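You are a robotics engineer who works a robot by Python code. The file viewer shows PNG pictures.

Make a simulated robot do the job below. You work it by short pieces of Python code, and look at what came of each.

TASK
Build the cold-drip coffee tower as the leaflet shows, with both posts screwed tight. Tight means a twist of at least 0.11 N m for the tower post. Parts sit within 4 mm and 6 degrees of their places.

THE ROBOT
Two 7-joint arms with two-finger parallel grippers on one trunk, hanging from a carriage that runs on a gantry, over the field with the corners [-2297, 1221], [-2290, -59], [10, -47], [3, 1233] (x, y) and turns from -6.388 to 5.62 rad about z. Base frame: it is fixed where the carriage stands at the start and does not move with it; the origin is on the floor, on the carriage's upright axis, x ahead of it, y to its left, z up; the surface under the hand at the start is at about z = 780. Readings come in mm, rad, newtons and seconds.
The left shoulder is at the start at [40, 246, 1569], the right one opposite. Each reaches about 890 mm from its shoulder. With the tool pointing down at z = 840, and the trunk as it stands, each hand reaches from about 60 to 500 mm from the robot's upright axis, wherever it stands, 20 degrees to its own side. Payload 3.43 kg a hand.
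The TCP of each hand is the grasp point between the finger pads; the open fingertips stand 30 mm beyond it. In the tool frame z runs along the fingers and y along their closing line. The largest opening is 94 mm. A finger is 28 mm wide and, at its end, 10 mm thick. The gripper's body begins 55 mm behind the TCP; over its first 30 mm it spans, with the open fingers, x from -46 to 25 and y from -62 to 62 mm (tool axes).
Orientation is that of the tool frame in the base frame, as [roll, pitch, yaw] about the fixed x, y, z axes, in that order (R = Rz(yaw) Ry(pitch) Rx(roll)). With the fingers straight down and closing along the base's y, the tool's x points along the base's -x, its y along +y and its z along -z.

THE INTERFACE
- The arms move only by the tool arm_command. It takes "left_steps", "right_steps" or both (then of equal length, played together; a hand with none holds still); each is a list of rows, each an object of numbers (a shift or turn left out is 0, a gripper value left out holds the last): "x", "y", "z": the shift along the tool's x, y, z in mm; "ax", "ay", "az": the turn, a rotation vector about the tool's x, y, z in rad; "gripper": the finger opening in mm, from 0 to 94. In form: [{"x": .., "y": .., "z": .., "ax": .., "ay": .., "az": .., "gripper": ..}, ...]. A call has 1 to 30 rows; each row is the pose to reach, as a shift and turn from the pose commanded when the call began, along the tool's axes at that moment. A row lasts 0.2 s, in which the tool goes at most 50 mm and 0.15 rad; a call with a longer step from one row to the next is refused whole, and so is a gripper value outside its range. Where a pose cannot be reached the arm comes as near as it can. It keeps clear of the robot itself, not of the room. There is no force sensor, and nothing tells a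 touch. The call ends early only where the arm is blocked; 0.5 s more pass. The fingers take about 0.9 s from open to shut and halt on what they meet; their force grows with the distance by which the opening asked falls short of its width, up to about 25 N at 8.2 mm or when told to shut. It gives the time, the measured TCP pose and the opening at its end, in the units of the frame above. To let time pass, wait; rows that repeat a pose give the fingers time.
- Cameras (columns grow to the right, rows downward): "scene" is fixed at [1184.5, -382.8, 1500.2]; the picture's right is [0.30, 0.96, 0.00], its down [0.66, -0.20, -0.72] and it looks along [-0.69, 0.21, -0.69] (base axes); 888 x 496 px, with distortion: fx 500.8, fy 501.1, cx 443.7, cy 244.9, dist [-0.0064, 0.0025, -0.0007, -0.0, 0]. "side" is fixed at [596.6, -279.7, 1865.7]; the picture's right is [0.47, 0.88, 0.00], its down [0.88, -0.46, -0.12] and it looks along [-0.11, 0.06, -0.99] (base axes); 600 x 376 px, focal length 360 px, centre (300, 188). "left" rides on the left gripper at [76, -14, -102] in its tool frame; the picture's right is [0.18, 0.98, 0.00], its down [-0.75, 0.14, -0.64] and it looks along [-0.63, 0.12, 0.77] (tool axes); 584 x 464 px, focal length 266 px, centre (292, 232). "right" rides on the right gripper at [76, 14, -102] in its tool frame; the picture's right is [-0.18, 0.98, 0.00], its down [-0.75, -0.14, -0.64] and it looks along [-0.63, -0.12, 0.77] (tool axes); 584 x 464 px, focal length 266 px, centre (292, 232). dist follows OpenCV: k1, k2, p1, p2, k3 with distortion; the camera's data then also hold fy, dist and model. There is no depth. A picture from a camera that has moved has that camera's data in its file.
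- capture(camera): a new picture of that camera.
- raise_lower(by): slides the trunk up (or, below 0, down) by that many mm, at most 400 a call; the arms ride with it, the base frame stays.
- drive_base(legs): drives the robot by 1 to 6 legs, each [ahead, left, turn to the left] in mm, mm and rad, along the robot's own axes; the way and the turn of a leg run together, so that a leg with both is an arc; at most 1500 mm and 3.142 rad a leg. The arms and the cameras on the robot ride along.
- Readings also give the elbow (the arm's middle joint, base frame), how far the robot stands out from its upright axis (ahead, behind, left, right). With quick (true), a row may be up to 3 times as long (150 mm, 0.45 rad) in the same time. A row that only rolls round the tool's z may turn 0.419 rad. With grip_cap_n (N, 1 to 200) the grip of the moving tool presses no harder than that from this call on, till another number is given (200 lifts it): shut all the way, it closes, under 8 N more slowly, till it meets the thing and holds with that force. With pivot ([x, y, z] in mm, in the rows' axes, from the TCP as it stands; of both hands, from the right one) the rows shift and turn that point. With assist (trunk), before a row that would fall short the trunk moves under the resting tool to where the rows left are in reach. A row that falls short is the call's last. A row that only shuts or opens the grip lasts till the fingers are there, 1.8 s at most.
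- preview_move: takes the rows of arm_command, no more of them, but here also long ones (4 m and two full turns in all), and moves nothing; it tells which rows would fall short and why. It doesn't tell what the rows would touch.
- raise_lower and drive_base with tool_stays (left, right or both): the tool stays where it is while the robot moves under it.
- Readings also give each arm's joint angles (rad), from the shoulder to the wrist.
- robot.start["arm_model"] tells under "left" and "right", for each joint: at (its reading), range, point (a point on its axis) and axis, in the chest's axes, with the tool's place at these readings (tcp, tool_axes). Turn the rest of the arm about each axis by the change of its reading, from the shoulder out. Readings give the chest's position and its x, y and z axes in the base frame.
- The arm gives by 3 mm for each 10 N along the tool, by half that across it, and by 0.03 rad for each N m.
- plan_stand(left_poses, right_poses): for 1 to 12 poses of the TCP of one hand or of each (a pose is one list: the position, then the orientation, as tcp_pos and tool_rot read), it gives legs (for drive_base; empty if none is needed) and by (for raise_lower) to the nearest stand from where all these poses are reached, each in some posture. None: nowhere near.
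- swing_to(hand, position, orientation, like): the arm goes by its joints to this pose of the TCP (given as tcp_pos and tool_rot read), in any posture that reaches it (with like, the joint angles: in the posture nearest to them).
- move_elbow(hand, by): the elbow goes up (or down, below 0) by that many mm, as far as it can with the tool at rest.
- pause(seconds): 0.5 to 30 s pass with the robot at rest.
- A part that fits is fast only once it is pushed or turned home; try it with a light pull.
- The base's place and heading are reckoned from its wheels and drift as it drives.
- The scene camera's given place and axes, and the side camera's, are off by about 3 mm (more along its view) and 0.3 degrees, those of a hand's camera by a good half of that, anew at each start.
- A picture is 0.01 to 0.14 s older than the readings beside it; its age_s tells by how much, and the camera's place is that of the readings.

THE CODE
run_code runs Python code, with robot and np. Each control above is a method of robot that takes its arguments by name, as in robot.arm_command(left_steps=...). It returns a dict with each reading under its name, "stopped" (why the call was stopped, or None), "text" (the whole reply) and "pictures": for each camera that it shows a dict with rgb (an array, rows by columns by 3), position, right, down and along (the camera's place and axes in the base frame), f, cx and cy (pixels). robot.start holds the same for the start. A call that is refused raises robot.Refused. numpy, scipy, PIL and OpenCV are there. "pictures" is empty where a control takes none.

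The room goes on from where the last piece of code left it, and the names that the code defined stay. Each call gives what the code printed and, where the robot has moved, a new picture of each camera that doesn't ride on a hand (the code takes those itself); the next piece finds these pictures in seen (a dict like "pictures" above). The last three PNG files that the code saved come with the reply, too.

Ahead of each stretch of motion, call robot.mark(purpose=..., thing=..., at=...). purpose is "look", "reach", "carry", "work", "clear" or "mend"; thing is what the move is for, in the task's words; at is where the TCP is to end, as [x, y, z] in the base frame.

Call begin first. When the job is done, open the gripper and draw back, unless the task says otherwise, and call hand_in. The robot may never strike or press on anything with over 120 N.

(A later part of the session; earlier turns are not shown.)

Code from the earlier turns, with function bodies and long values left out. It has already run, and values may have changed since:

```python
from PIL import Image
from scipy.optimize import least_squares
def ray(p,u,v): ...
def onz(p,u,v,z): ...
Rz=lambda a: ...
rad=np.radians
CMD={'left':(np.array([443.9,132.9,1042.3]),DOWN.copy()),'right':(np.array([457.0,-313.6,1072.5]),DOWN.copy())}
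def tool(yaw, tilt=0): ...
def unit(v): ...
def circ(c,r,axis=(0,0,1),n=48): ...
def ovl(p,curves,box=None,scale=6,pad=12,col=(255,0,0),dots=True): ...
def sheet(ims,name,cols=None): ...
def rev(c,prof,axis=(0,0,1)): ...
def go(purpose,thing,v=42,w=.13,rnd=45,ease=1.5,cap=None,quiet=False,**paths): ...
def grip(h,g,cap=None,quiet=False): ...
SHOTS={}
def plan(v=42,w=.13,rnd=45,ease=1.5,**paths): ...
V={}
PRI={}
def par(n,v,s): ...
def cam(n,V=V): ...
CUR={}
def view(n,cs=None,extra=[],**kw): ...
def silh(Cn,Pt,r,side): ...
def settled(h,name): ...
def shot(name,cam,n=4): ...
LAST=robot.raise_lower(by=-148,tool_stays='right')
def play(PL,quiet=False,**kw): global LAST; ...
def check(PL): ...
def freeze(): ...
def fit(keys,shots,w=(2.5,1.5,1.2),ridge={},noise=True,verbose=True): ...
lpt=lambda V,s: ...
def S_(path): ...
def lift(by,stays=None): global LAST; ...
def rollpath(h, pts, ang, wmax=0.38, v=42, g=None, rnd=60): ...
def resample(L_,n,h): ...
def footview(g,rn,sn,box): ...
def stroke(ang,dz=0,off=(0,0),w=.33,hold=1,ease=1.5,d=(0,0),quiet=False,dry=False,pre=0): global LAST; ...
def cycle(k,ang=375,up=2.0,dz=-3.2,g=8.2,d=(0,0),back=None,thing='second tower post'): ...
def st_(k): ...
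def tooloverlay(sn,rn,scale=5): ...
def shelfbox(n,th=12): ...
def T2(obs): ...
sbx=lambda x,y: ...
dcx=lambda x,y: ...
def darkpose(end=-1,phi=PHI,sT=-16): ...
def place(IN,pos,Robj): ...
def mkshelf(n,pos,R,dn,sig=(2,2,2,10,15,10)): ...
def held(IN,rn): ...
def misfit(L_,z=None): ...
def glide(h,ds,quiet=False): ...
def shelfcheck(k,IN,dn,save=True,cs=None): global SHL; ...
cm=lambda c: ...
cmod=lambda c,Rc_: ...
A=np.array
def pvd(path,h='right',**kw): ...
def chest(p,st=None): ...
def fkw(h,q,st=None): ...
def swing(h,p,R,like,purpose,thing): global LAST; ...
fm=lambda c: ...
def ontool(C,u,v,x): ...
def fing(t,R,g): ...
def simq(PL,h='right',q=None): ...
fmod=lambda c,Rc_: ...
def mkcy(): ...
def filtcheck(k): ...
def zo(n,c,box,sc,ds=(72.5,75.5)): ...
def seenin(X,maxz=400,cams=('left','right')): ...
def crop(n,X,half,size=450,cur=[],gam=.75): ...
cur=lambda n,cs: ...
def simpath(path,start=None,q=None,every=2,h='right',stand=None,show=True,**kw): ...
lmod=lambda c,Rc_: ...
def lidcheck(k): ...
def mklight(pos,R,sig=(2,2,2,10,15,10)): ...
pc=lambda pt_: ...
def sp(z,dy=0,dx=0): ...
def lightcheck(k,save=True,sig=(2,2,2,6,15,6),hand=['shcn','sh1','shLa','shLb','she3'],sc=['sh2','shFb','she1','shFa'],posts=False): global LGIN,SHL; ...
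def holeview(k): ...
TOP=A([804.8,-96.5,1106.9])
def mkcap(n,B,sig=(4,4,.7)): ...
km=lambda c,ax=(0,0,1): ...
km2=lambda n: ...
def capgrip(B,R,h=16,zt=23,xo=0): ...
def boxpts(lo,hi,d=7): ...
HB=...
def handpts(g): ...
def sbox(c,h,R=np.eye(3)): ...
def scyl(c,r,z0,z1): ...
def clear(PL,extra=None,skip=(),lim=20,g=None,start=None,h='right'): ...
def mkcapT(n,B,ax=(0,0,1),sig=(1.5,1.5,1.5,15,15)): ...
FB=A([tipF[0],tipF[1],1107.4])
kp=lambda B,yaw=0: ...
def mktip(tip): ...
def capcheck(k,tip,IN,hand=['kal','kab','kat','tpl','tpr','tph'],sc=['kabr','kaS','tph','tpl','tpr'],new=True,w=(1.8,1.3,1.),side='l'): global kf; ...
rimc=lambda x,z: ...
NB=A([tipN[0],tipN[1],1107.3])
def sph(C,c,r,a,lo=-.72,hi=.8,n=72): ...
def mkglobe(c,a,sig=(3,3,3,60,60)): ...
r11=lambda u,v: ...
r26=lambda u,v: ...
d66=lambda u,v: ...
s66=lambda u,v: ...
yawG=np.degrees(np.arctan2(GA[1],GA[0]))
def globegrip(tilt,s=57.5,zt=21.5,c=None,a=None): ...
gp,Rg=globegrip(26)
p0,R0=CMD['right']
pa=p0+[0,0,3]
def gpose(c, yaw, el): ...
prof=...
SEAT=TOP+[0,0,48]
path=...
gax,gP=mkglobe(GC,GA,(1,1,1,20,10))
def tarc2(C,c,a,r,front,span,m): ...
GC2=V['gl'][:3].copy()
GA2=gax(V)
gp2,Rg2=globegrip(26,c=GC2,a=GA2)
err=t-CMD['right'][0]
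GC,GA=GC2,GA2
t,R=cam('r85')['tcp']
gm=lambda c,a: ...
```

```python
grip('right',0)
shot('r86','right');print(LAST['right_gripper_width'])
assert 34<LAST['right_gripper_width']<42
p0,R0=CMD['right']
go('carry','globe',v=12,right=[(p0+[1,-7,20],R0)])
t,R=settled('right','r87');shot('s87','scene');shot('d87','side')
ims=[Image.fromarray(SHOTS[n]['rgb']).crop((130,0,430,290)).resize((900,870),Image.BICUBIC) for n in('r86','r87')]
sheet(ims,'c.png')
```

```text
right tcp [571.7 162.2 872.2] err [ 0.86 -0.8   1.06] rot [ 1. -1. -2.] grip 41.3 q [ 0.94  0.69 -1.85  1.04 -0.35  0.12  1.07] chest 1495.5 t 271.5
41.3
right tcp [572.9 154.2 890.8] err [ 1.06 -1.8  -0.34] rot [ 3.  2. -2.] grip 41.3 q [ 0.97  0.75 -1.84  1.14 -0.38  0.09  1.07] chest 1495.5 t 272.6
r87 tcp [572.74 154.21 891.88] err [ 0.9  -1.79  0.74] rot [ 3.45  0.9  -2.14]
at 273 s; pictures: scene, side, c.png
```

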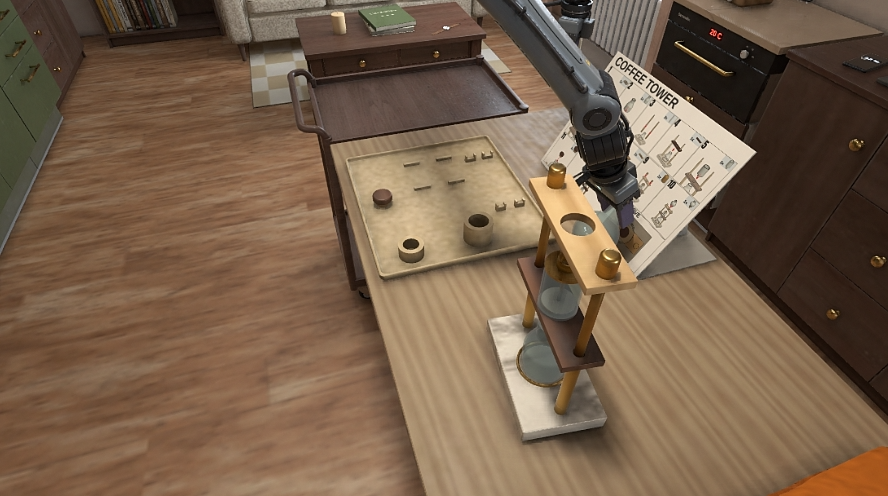

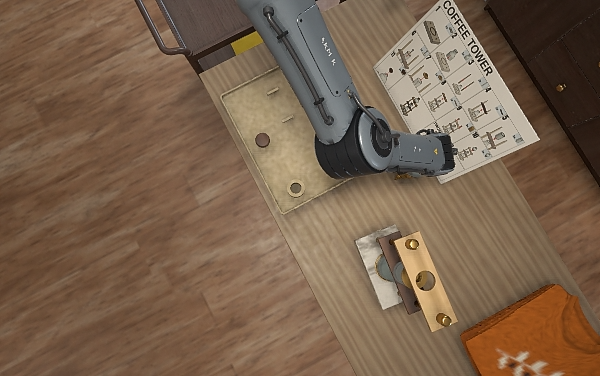

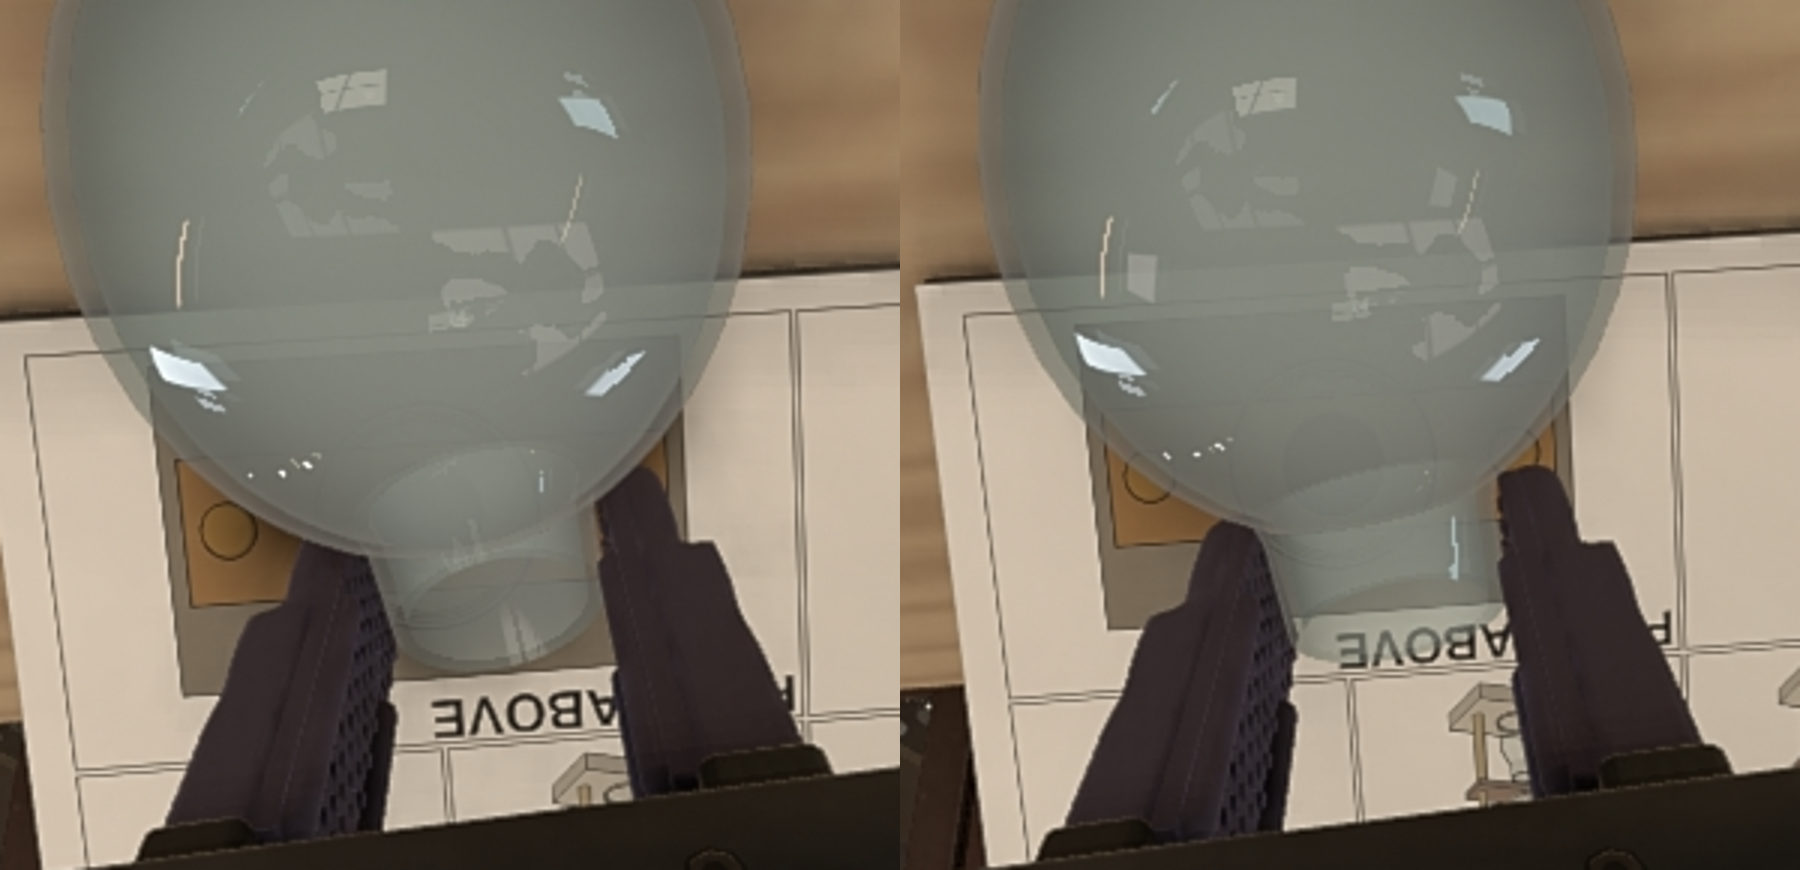

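```python
Image.fromarray(SHOTS['r87']['rgb']).resize((1168,928),Image.BICUBIC).save('a.png')
for n in('r86','r87'):
    par('n'+n,np.zeros(6),[.01,.01,.01,.01,.01,.01]);V['n'+n][:3]=V['nr85'][:3];PRI['n'+n]=(V['n'+n].copy(),PRI['n'+n][1])
    C=cam(n);t,R=C['tcp']
    # sphere centre from hand-picked outline points
    pts={'r86':[(43,130),(62,255),(152,425),(300,538),(750,150),(735,270),(682,400),(640,462)],'r87':[(80,130),(98,250),(180,410),(320,518),(737,150),(722,275),(668,390),(610,462)]}[n]
    uv=A([(130+u/3,v/3) for u,v in pts]);D=A([ray(C,*x)[1] for x in uv]);D/=np.linalg.norm(D,axis=1)[:,None]
    c=least_squares(lambda c:np.linalg.norm(np.cross(c-C['position'],D),axis=1)-44.87,GC).x
    gax,gP=mkglobe(c,GA,(3,3,3,60,60));fit('gl',{n:['gsl','gsr']},w=(2,1.2),noise=False)
    print(n,c,V['gl'][:3],'in tool',R.T@(V['gl'][:3]-t))
sheet([crop(n,GC+[8,-45,-20],70,600,[A([[593.8,43.3,782.8]])]) for n in('d66','d85' if 'd85' in SHOTS else 'd84','d87')],'c.png')
```

```text
{}
gl [579.44 121.22 825.8    6.3   -0.7 ] +- [ 0.04  0.13  0.12 47.01 59.86]
r86 [579.62 121.85 825.24] [579.44 121.22 825.8 ] in tool [56.54 -0.29 23.76]
{}
gl [579.95 118.34 838.79  10.96  -1.11] +- [ 0.04  0.12  0.1  48.52 59.89]
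r87 [579.89 118.95 837.82] [579.95 118.34 838.79] in tool [55.75 -0.1  32.16]
at 273 s; pictures: a.png, c.png
```

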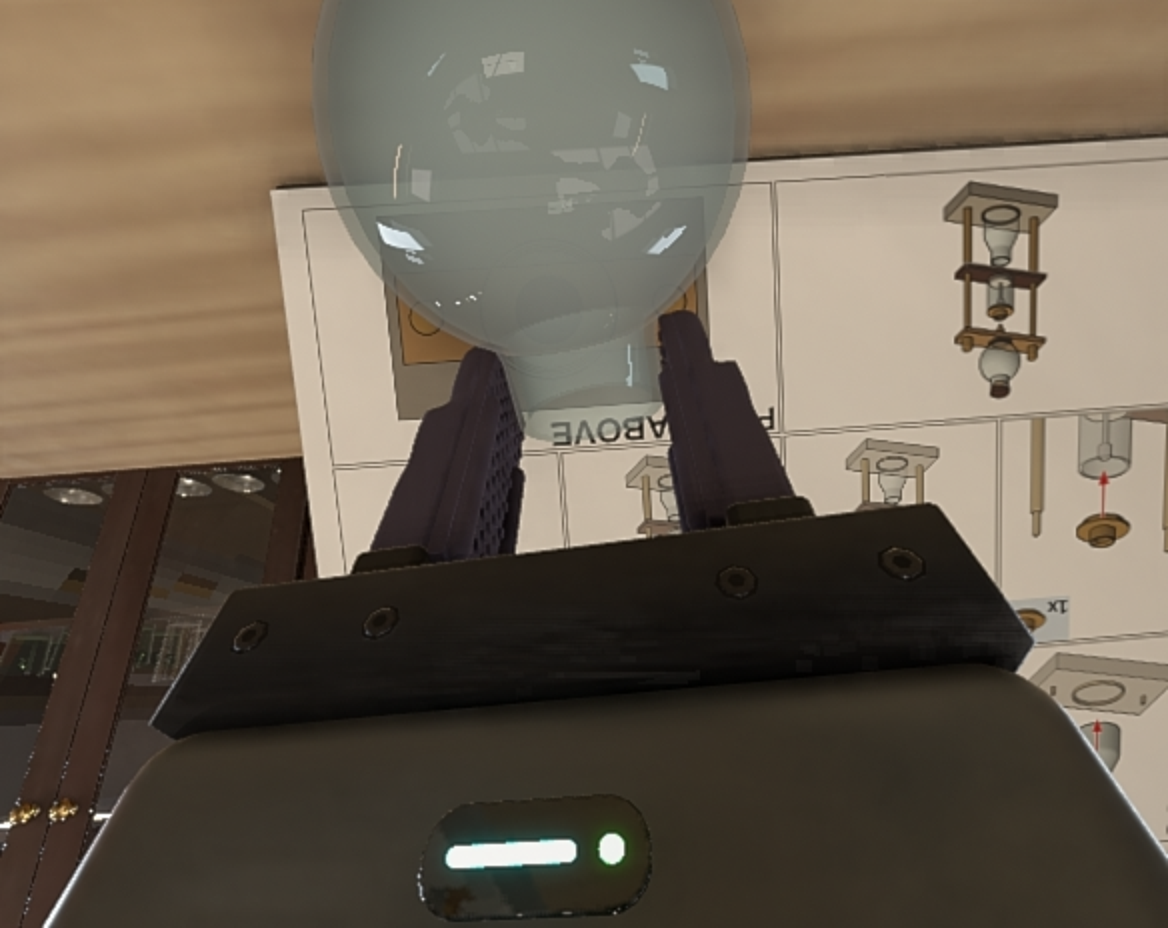

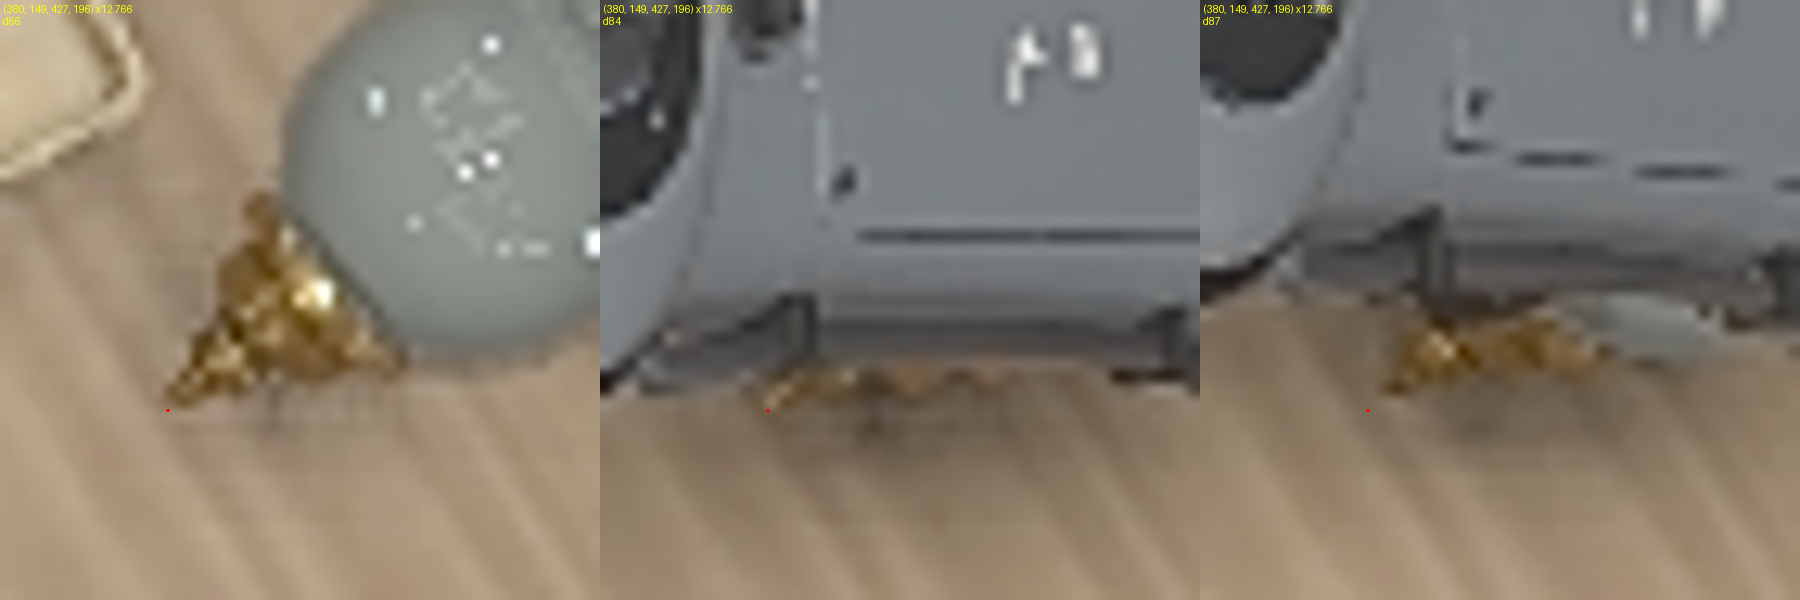

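```python
t,R=cam('r87')['tcp'];c87=V['gl'][:3].copy()
tip87=onz(cam('d87'),394.4,179.8,782.8);a87=unit(c87-tip87);print(tip87,np.linalg.norm(c87-tip87),np.degrees([np.arctan2(a87[1],a87[0]),np.arcsin(a87[2])]))
p0,R0=CMD['right']
el0=np.degrees(np.arcsin((c87[2]-782.8)/90.5));a87=Rz(rad(yawG))@A([np.cos(rad(el0)),0,np.sin(rad(el0))]);tip87=c87-a87*90.5;print(el0,tip87)
# in-hand pose, taken against the commanded pose so that the path starts without a jump
GIN=(R0.T@(c87-p0),R0.T@np.stack([np.cross(R0[:,1],a87),R0[:,1],a87],1));print(GIN[0])
globeP=np.vstack(rev(np.zeros(3),prof))@GIN[1].T+GIN[0]
def tpose(d,yaw,el):
    a=Rz(rad(yaw))@A([np.cos(rad(el)),0,np.sin(rad(el))]);return gpose(tip87+A(d,float)+a*90.5,yaw,el)
HB['wrist']=boxpts((-62,-62,-320),(62,62,-150),14)
path=[tpose([0,0,0],yawG-2,46),tpose([0,0,0],yawG-6,54),tpose([0,0,.7],yawG-11,62),tpose([0,0,2.5],yawG-17,70),tpose([0,0,9],yawG-23,78),tpose([0,0,28],yawG-29,85),tpose([3,0,75],yawG-35,90),gpose([650,40,1130],55,90),gpose(SEAT+[-45,95,62],42,90)]
PL=plan(v=34,w=.11,rnd=20,right=path);print(check(PL));clear(PL,globeP,skip=('globe',),g=41,lim=30)
for (p,q_,e,e1),r in zip(simq(PL),PL['right']):print('  ',p.round(),q_,(p+r[1]@(GIN[0]+GIN[1]@A([0,0,-90.5]))).round(1),np.degrees(np.arcsin((r[1]@GIN[1])[2,2])).round())
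```

```text
[591.99  48.71 782.8 ] 90.15535746146644 [99.81 38.39]
38.216566082121155 [592.    48.26 782.8 ]
[57.55 -1.61 30.19]
(22, 'every row is in reach')
    ('held', 'table') (-1.3, 3, [582.0, 132.0, 911.0])
    ('held', 'trim') (21.2, 1, [572.0, 155.0, 892.0])
    ('held', 'leaflet') (25.8, 1, [572.0, 155.0, 892.0])
    ('held', 'tray') (26.9, 1, [572.0, 155.0, 892.0])
    ('fing', 'leaflet') (28.4, 1, [572.0, 155.0, 892.0])
   [573. 152. 895.] [ 0.96  0.77 -1.83  1.16 -0.35  0.1   1.07] [592.   48.1 782.6] 40.0
   [578. 141. 905.] [ 0.92  0.85 -1.8   1.22 -0.23  0.13  1.06] [591.9  48.  782.5] 46.0
   [583. 129. 913.] [ 0.86  0.91 -1.76  1.26 -0.12  0.16  1.06] [591.9  48.  782.5] 51.0
   [588. 117. 920.] [ 0.79  0.96 -1.73  1.29  0.01  0.18  1.08] [591.8  48.  782.7] 57.0
   [591. 105. 926.] [ 0.72  1.   -1.7   1.3   0.14  0.2   1.1 ] [591.8  48.1 783.3] 62.0
   [594.  93. 932.] [ 0.64  1.02 -1.67  1.31  0.28  0.21  1.13] [591.7  48.1 784.2] 67.0
   [595.  80. 937.] [ 0.56  1.03 -1.63  1.32  0.42  0.21  1.16] [591.7  48.2 786.5] 72.0
   [594.  67. 944.] [ 0.48  1.03 -1.6   1.32  0.57  0.21  1.18] [591.7  48.2 790.9] 76.0
   [592.  55. 954.] [ 0.41  1.04 -1.58  1.33  0.71  0.19  1.2 ] [591.8  48.3 800.2] 81.0
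   [589.  44. 973.] [ 0.35  1.05 -1.55  1.38  0.83  0.15  1.19] [592.4  48.3 818.8] 86.0
   [ 587.   36. 1004.] [ 0.31  1.11 -1.54  1.49  0.92  0.08  1.17] [594.9  48.2 850.5] 89.0
code173:13: RuntimeWarning: invalid value encountered in arcsin
  for (p,q_,e,e1),r in zip(simq(PL),PL['right']):print('  ',p.round(),q_,(p+r[1]@(GIN[0]+GIN[1]@A([0,0,-90.5]))).round(1),np.degrees(np.arcsin((r[1]@GIN[1])[2,2])).round())
   [ 593.   32. 1036.] [ 0.32  1.18 -1.53  1.61  0.94  0.02  1.15] [602.5  47.2 882.7] nan
   [ 602.   31. 1067.] [ 0.34  1.25 -1.51  1.71  0.92 -0.04  1.14] [612.1  45.7 914.1] 90.0
   [ 612.   30. 1099.] [ 0.36  1.33 -1.5   1.81  0.89 -0.09  1.14] [621.6  44.3 945.5] 90.0
   [ 621.   29. 1130.] [ 0.39  1.4  -1.48  1.89  0.86 -0.14  1.15] [631.1  42.9 976.9] 90.0
   [ 630.   28. 1161.] [ 0.42  1.47 -1.45  1.97  0.83 -0.2   1.17] [ 640.6   41.5 1008.3] nan
   [ 642.   25. 1192.] [ 0.45  1.54 -1.43  2.03  0.79 -0.25  1.2 ] [ 652.9   38.6 1038.4] 90.0
   [ 664.   18. 1213.] [ 0.48  1.59 -1.4   2.04  0.74 -0.29  1.26] [ 676.3   30.1 1060.3] nan
   [ 689.    9. 1233.] [ 0.51  1.63 -1.37  2.03  0.69 -0.32  1.33] [ 701.4   20.7 1080.1] 90.0
   [ 713.   -0. 1253.] [ 0.54  1.67 -1.33  2.02  0.62 -0.35  1.4 ] [ 726.4   11.2 1099.9] nan
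   [ 738.   -9. 1273.] [ 0.57  1.7  -1.29  2.    0.55 -0.38  1.47] [ 751.5    1.7 1119.8] nan
   [ 746.  -12. 1280.] [ 0.58  1.71 -1.28  1.99  0.52 -0.39  1.49] [ 759.8   -1.5 1126.4] nan
at 273 s; pictures: scene, side
```

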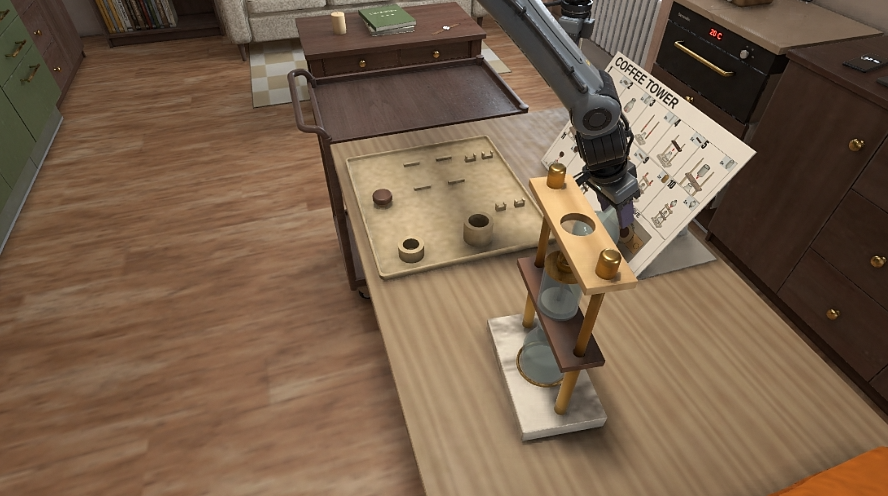

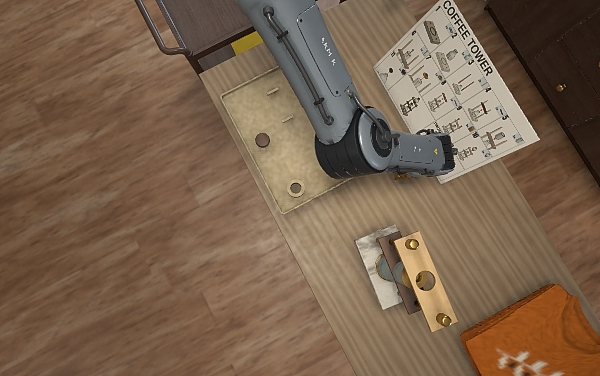

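```python
path=[tpose([0,0,0.3],yawG-2,46),tpose([0,0,0.5],yawG-6,54),tpose([0,0,1],yawG-11,62),tpose([0,0,2.5],yawG-17,70),tpose([0,0,5],yawG-23,78),tpose([0,0,10],yawG-28,85),tpose([0,0,18],yawG-31,90)]
PL=plan(v=30,w=.11,rnd=10,right=path);clear(PL,globeP,skip=('globe',),g=41,lim=30)
go('carry','globe',v=30,w=.11,rnd=10,right=path)
t,R=settled('right','r88');shot('s88','scene');shot('d88','side')
def sphfit(n,c0):
    gax,gP=mkglobe(c0,cam(n)['tcp'][1]@GIN[1][:,2],(3,3,3,60,60));fit('gl',{n:['gsl','gsr']},w=(5,3,2,1.2),noise=False);t,R=cam(n)['tcp'];return R.T@(V['gl'][:3]-t)
print('centre in tool',sphfit('r88',t+R@A([55.75,-.1,32.2])))
sheet([view('r88',['gsl','gsr'],box=(130,0,430,290),scale=3),crop('s88',V['gl'][:3],110,870)],'c.png')
```

```text
('held', 'table') (-1.1, 2, [574.0, 150.0, 897.0])
    ('held', 'trim') (21.2, 1, [572.0, 155.0, 892.0])
    ('held', 'leaflet') (25.8, 1, [572.0, 155.0, 892.0])
    ('held', 'tray') (26.9, 1, [572.0, 155.0, 892.0])
    ('fing', 'leaflet') (28.3, 1, [572.0, 155.0, 892.0])
right tcp [583.8  32.  953.9] err [-0.43 -0.7  -0.03] rot [3. 1. 3.] grip 41.3 q [ 0.26  0.95 -1.51  1.22  0.96  0.23  1.24] chest 1495.7 t 275.5
r88 tcp [583.97  31.27 953.58] err [-0.26 -1.43 -0.36] rot [1.63 1.82 1.79]
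{}
gl [592.77  54.37 892.31 -23.39  11.93] +- [ 0.09  0.16  0.11 52.94 58.24]
centre in tool [54.69 -0.02 37.07]
at 275 s; pictures: scene, side, c.png
```

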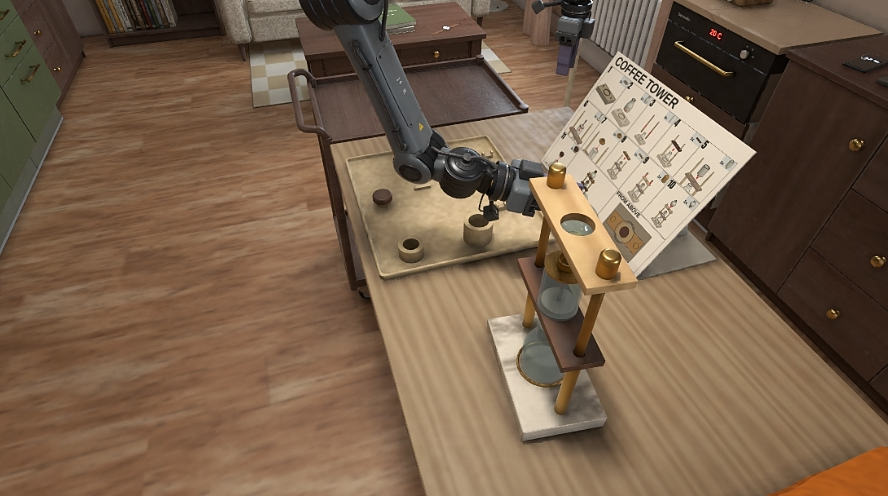

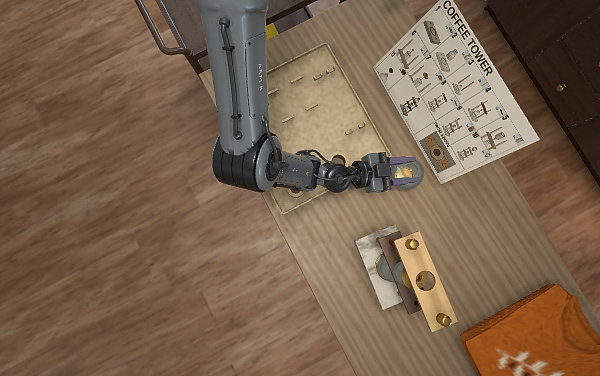

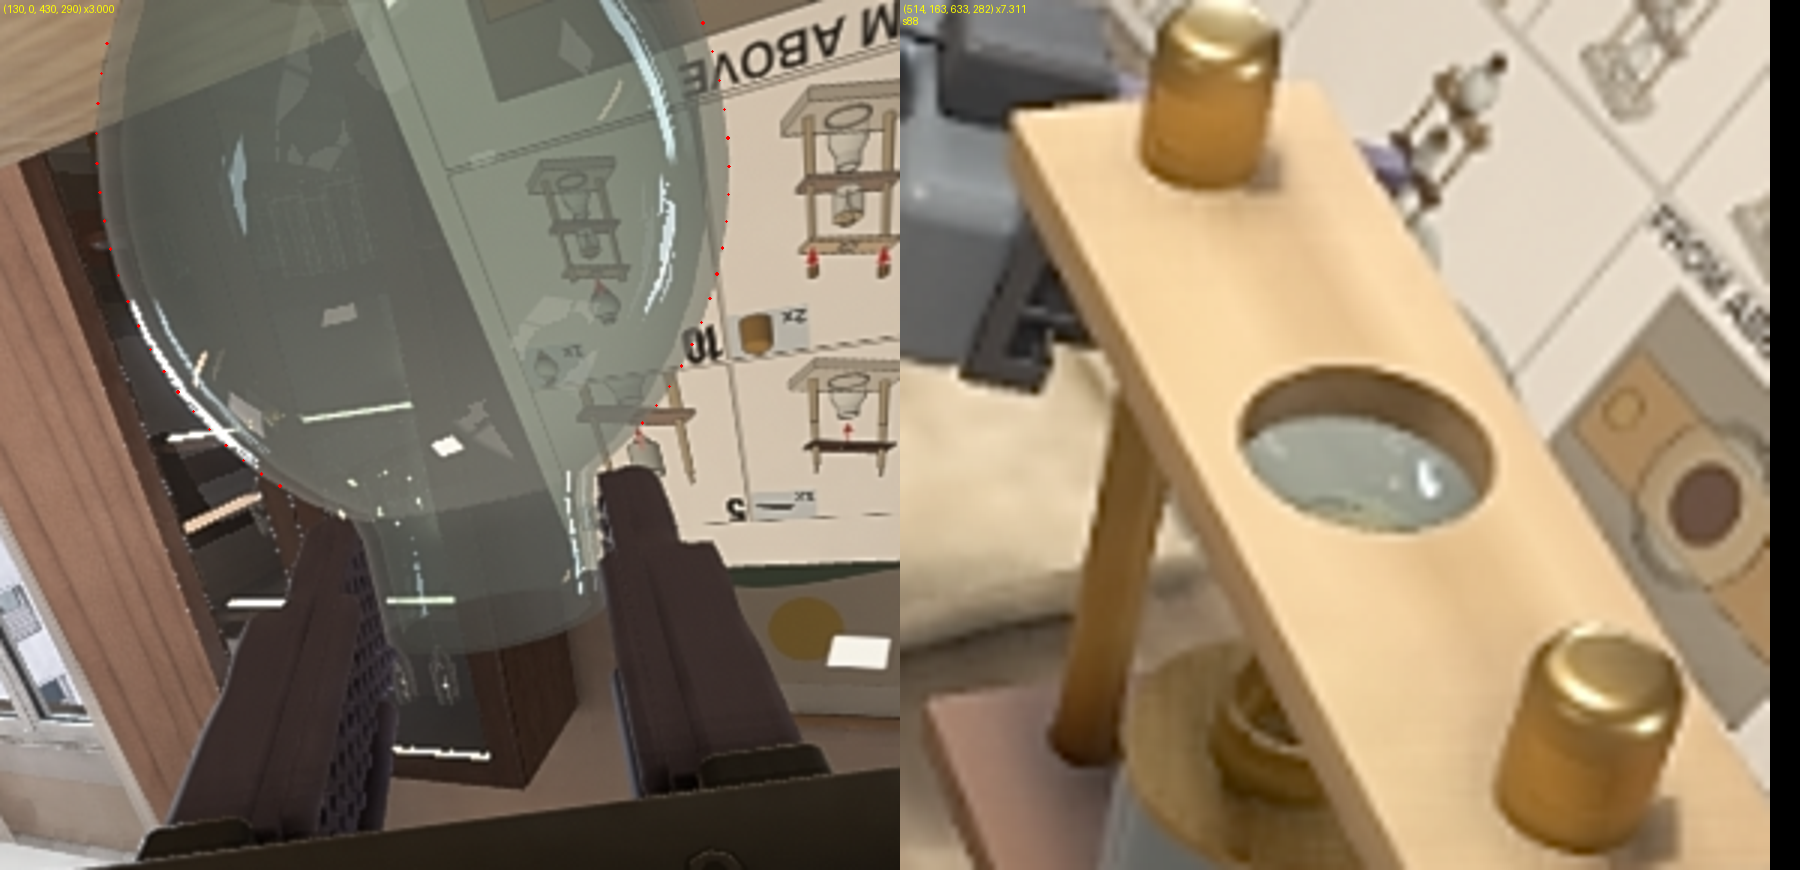

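```python
def mkGIN(c,ang):
    a=A([-np.cos(rad(ang)),0,-np.sin(rad(ang))]);y=A([0,1.,0]);return (A(c,float),np.stack([np.cross(y,a),y,a],1))
print(np.degrees(np.arctan2(-GIN[1][2,2],-GIN[1][0,2])))
GIN=mkGIN([54.7,0,37.1],18.2);globeP=np.vstack(rev(np.zeros(3),prof))@GIN[1].T+GIN[0]
TOP=A([805.0,-96.7,1107.4]);YF=35
path=[gpose([598,48,960],66,90),gpose([660,40,1130],52,90),gpose(TOP+[-25,85,122],40,90),gpose(TOP+[0,5,122],YF,90),gpose(TOP+[0,0,112],YF,90)]
PL=plan(v=36,rnd=40,right=path);clear(PL,globeP,skip=('globe',),g=41,lim=30)
clear({'right':[gpose(TOP+[0,0,z],YF,90)+(0,) for z in(80,47)]},skip=('globe',),g=41,lim=40,start=path[-1])
go('carry','globe',v=36,rnd=40,right=path)
t,R=settled('right','r89');shot('s89','scene');shot('d89','side')
c,Rc_=held(GIN,'r89');gm=lambda c,a:[x[::3] for x in rev(c,[(-91,.5),(-62,19.3),(-47.5,27),(-41,27),(40.3,20.7),(62,20.7)],a)]
sheet([ovl(cam('r89'),gm(c,Rc_[:,2]),box=(100,0,480,290),scale=2.4),crop('s89',c-[0,0,25],105,950,gm(c,Rc_[:,2]))],'c.png')
```

```text
12.216566082121155
    ('held', 'light') (21.5, 16, [790.0, -107.0, 1283.0])
    ('held', 'table') (21.7, 1, [584.0, 33.0, 957.0])
right tcp [ 789.1 -111.1 1282.9] err [-1.02 -3.98 -0.05] rot [-0.  3.  3.] grip 41.3 q [ 0.61  1.89 -1.34  1.92  0.4  -0.29  1.7 ] chest 1493.0 t 279.2
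r89 tcp [ 789.35 -110.62 1283.21] err [-0.78 -3.5   0.26] rot [1.   1.49 2.23]
at 279 s; pictures: scene, side, c.png
```

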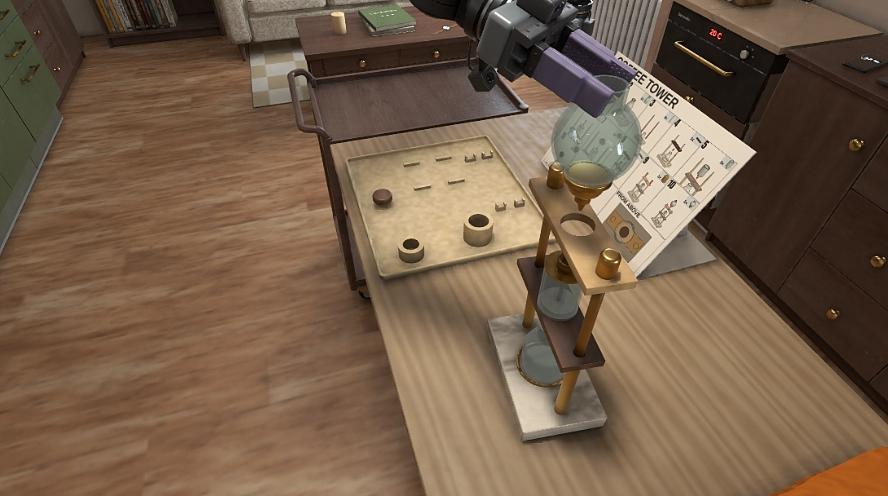

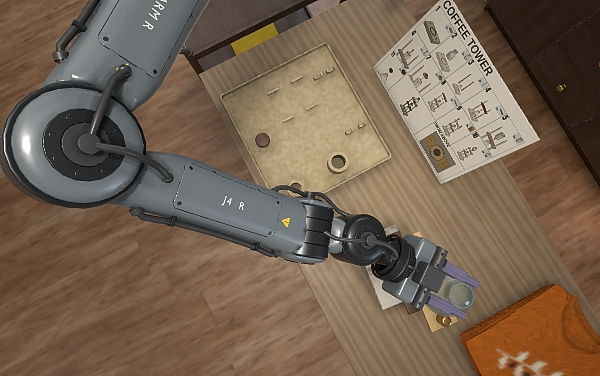

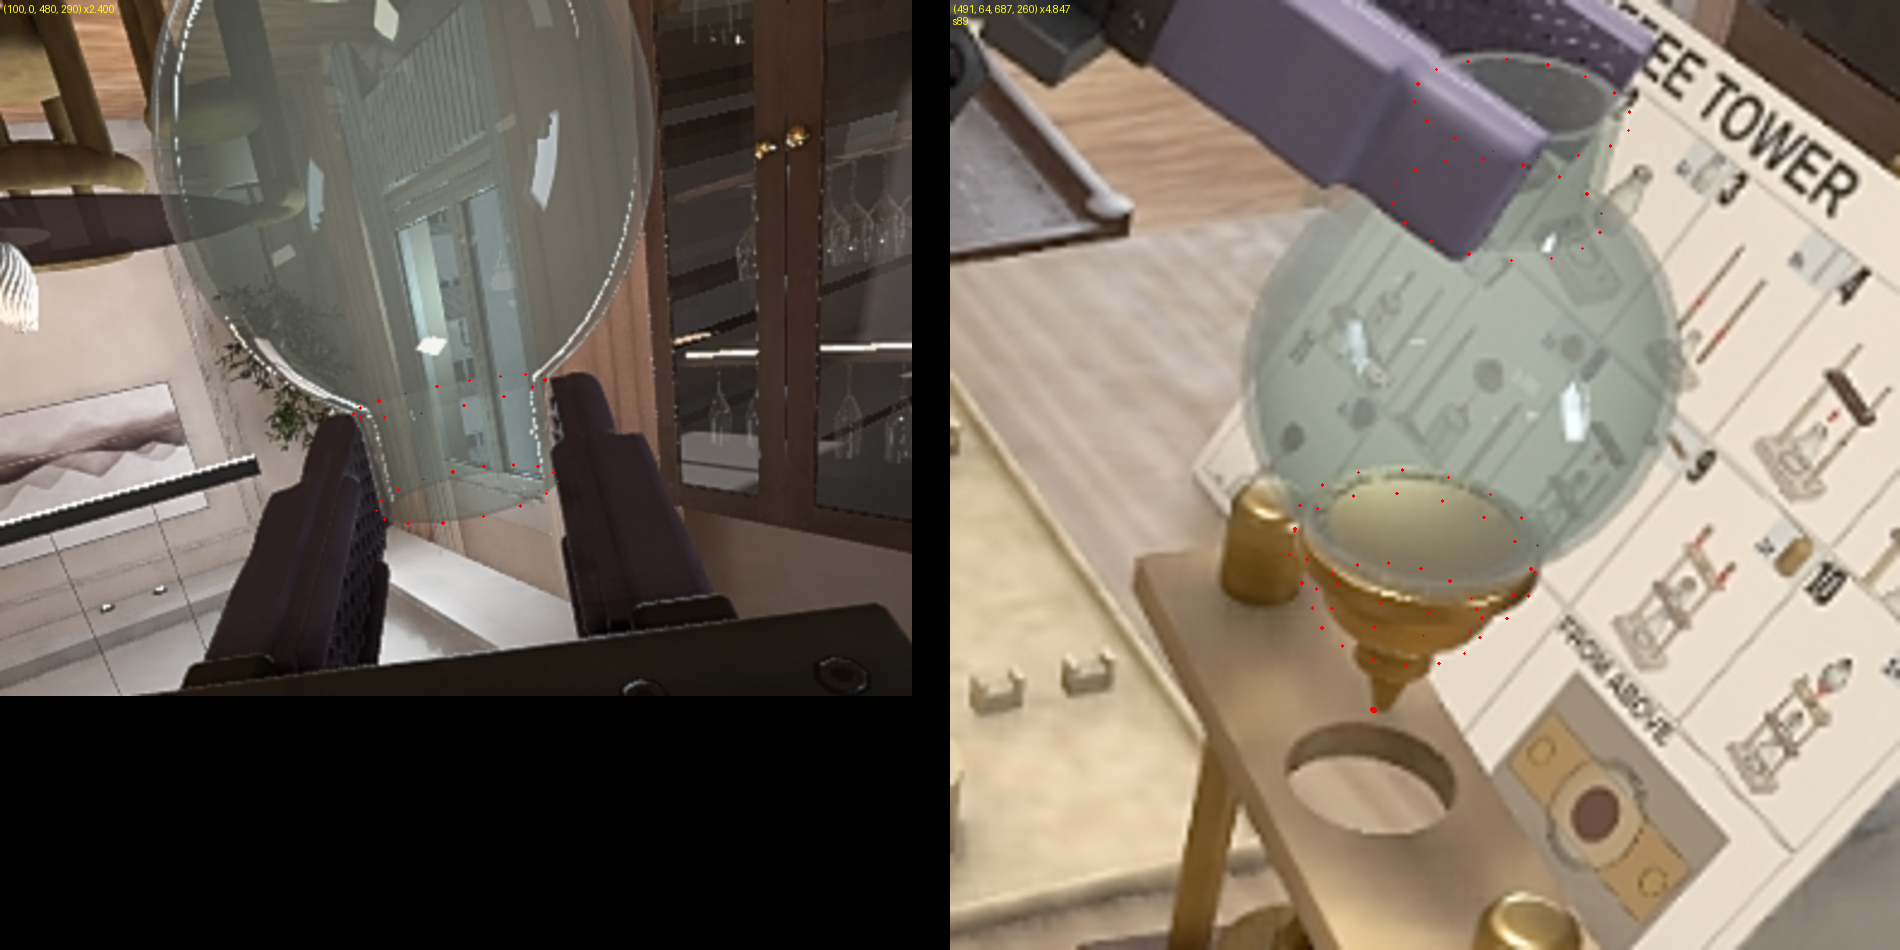

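```python
par('gd',[44.87,20.6,19.5,8.5],[.1,.4,.4,.5]);par('gq',[-47.5,27.,-91.],[1.5,.7,1.])
def globefit(k,IN,sc=['gsl','gsr','gfb','gvl','gvr','gcl','gcr'],new=True,w=(4,2.5,1.5,1.),sig=(2,2,2,30,30),free=[]):
    global gax,gP
    if new:settled('right','r'+k);shot('s'+k,'scene');shot('d'+k,'side')
    par('nr'+k,np.zeros(6),[1.2,1.2,1.2,.5,.5,.5]);c,Rc_=held(IN,'r'+k);gax,gP=mkglobe(c,Rc_[:,2],sig)
    for s,kk in((1,'l'),(-1,'r')):
        CUR['gv'+kk]=(lambda V,C,s=s:silh(C,gP(V,np.linspace(-76,-72,4)),V['gd'][3],s),['gl','gd'])
        CUR['gc'+kk]=(lambda V,C,s=s:np.vstack([silh(C,gP(V,[x,x+1]),1.2+(x+91)*.3,s)[0] for x in np.linspace(-89,-85,5)]),['gl','gd'])
    CUR['gfb']=(lambda V,C:tarc2(C,gP(V,V['gq'][0])[0],gax(V),V['gq'][1],True,1.45,24),['gl','gq'])
    CUR['gmf']=(lambda V,C:tarc2(C,gP(V,V['gh'][0])[0],gax(V),V['gd'][1],False,.9,12),['gl','gd','gh'])
    fit(['gl']+free,{'r'+k:['gsl','gsr'],'s'+k:sc},w=w)
    t,R=cam('r'+k)['tcp'];a=gax(V);print('axis mrad',a[:2]*1000,'tip-hole',gP(V,-91)[0]-TOP,'plug-hole',gP(V,-58)[0]-TOP,'flange',gP(V,-47.5)[0]-TOP);print('in tool',R.T@(V['gl'][:3]-t),R.T@a,V['nr'+k])
    return sc
sc=globefit('89',GIN,sc=['gsl','gsr'],new=False)
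allc=['gsl','gsr','gfb','gvl','gvr','gcl','gcr','gmf','gpl','gpr']
sheet([crop('s89',gP(V,-60)[0],45,900,[CUR[k][0](V,cam('s89')) for k in allc]),crop('d89',gP(V,50)[0],55,900,[x[::2] for x in rev(V['gl'][:3],[(62,20.6)],gax(V))]+[CUR[k][0](V,cam('d89')) for k in('gsl','gsr')])],'c.png')
```

```text
{}
gl [ 803.77  -99.71 1220.94    1.92   -1.18] +- [ 0.54  0.41  0.4  29.36 28.34]
axis mrad [-0.43  0.18] tip-hole [-1.19 -3.03 22.54] plug-hole [-1.2  -3.02 55.54] flange [-1.21 -3.02 66.04]
in tool [54.45 -0.09 37.39] [-0.95  0.   -0.31] [-0.68  0.27  1.14  0.01  0.    0.  ]
at 279 s; pictures: c.png
```

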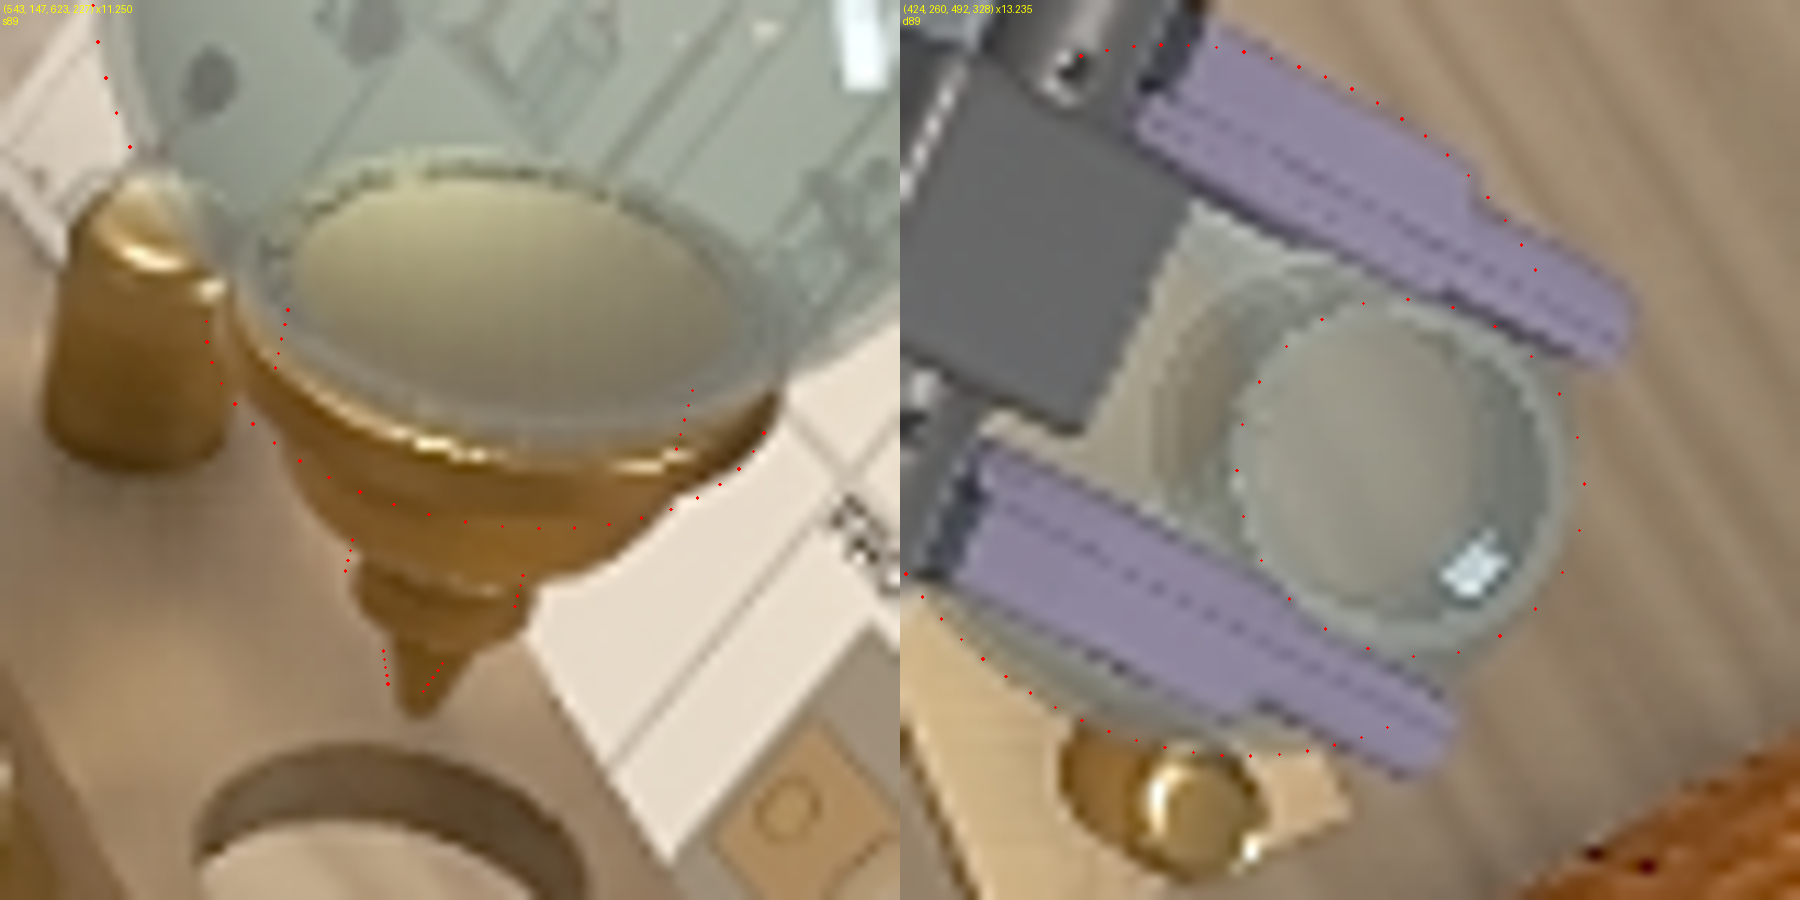

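```python
globefit('89',GIN,sc=['gsl','gsr'],new=False)
par('gd',[44.87,20.6,19.5,8.5],[.1,.4,.4,.5])
CUR['gmo2']=(lambda V,C:tarc2(C,gP(V,V['gh'][0])[0],gax(V),V['gd'][1],False,1.0,12),['gl','gd','gh'])
fit(['gl','gq','gd','gh'],{'r89':['gsl','gsr'],'s89':['gsl','gsr','gvl','gvr','gcl','gcr','gfb','gmf'],'d89':['gmo2']},w=(2.5,1.8,1.2,1.))
t,R=cam('r89')['tcp'];a=gax(V);print('axis mrad',a[:2]*1000,'tip-hole',gP(V,-91)[0]-TOP,'plug-hole',gP(V,-58)[0]-TOP,'flange',gP(V,-47.5)[0]-TOP);print('in tool',R.T@(V['gl'][:3]-t),R.T@a,V['nr89'])
sheet([crop('s89',gP(V,-15)[0],90,900,[CUR[k][0](V,cam('s89')) for k in allc]+[circ(TOP,20.5)]),crop('r89',gP(V,40)[0],45,900,[CUR[k][0](V,cam('r89')) for k in('gsl','gsr','gnl','gnr','gmo')])],'c.png')
```

```text
{}
gl [ 803.77  -99.71 1220.94    1.92   -1.18] +- [ 0.54  0.41  0.4  29.36 28.34]
axis mrad [-0.43  0.18] tip-hole [-1.19 -3.03 22.54] plug-hole [-1.2  -3.02 55.54] flange [-1.21 -3.02 66.04]
in tool [54.45 -0.09 37.39] [-0.95  0.   -0.31] [-0.68  0.27  1.14  0.01  0.    0.  ]
{}
gl [ 804.49 -100.33 1221.35   37.1    -2.76] +- [0.29 0.23 0.33 4.49 3.37]
gq [-45.83  26.79 -91.  ] +- [0.41 0.3  1.  ]
gd [44.85 20.2  19.5   8.79] +- [0.07 0.26 0.4  0.12]
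gh [61.97] +- [0.31]
axis mrad [-35.58   1.76] tip-hole [ 2.73 -3.79 23.01] plug-hole [ 1.55 -3.74 55.98] flange [ 1.18 -3.72 66.48]
in tool [54.54 -0.1  37.46] [-0.94  0.02 -0.34] [ 0.01 -0.36  1.66  0.   -0.   -0.  ]
at 279 s; pictures: c.png
```

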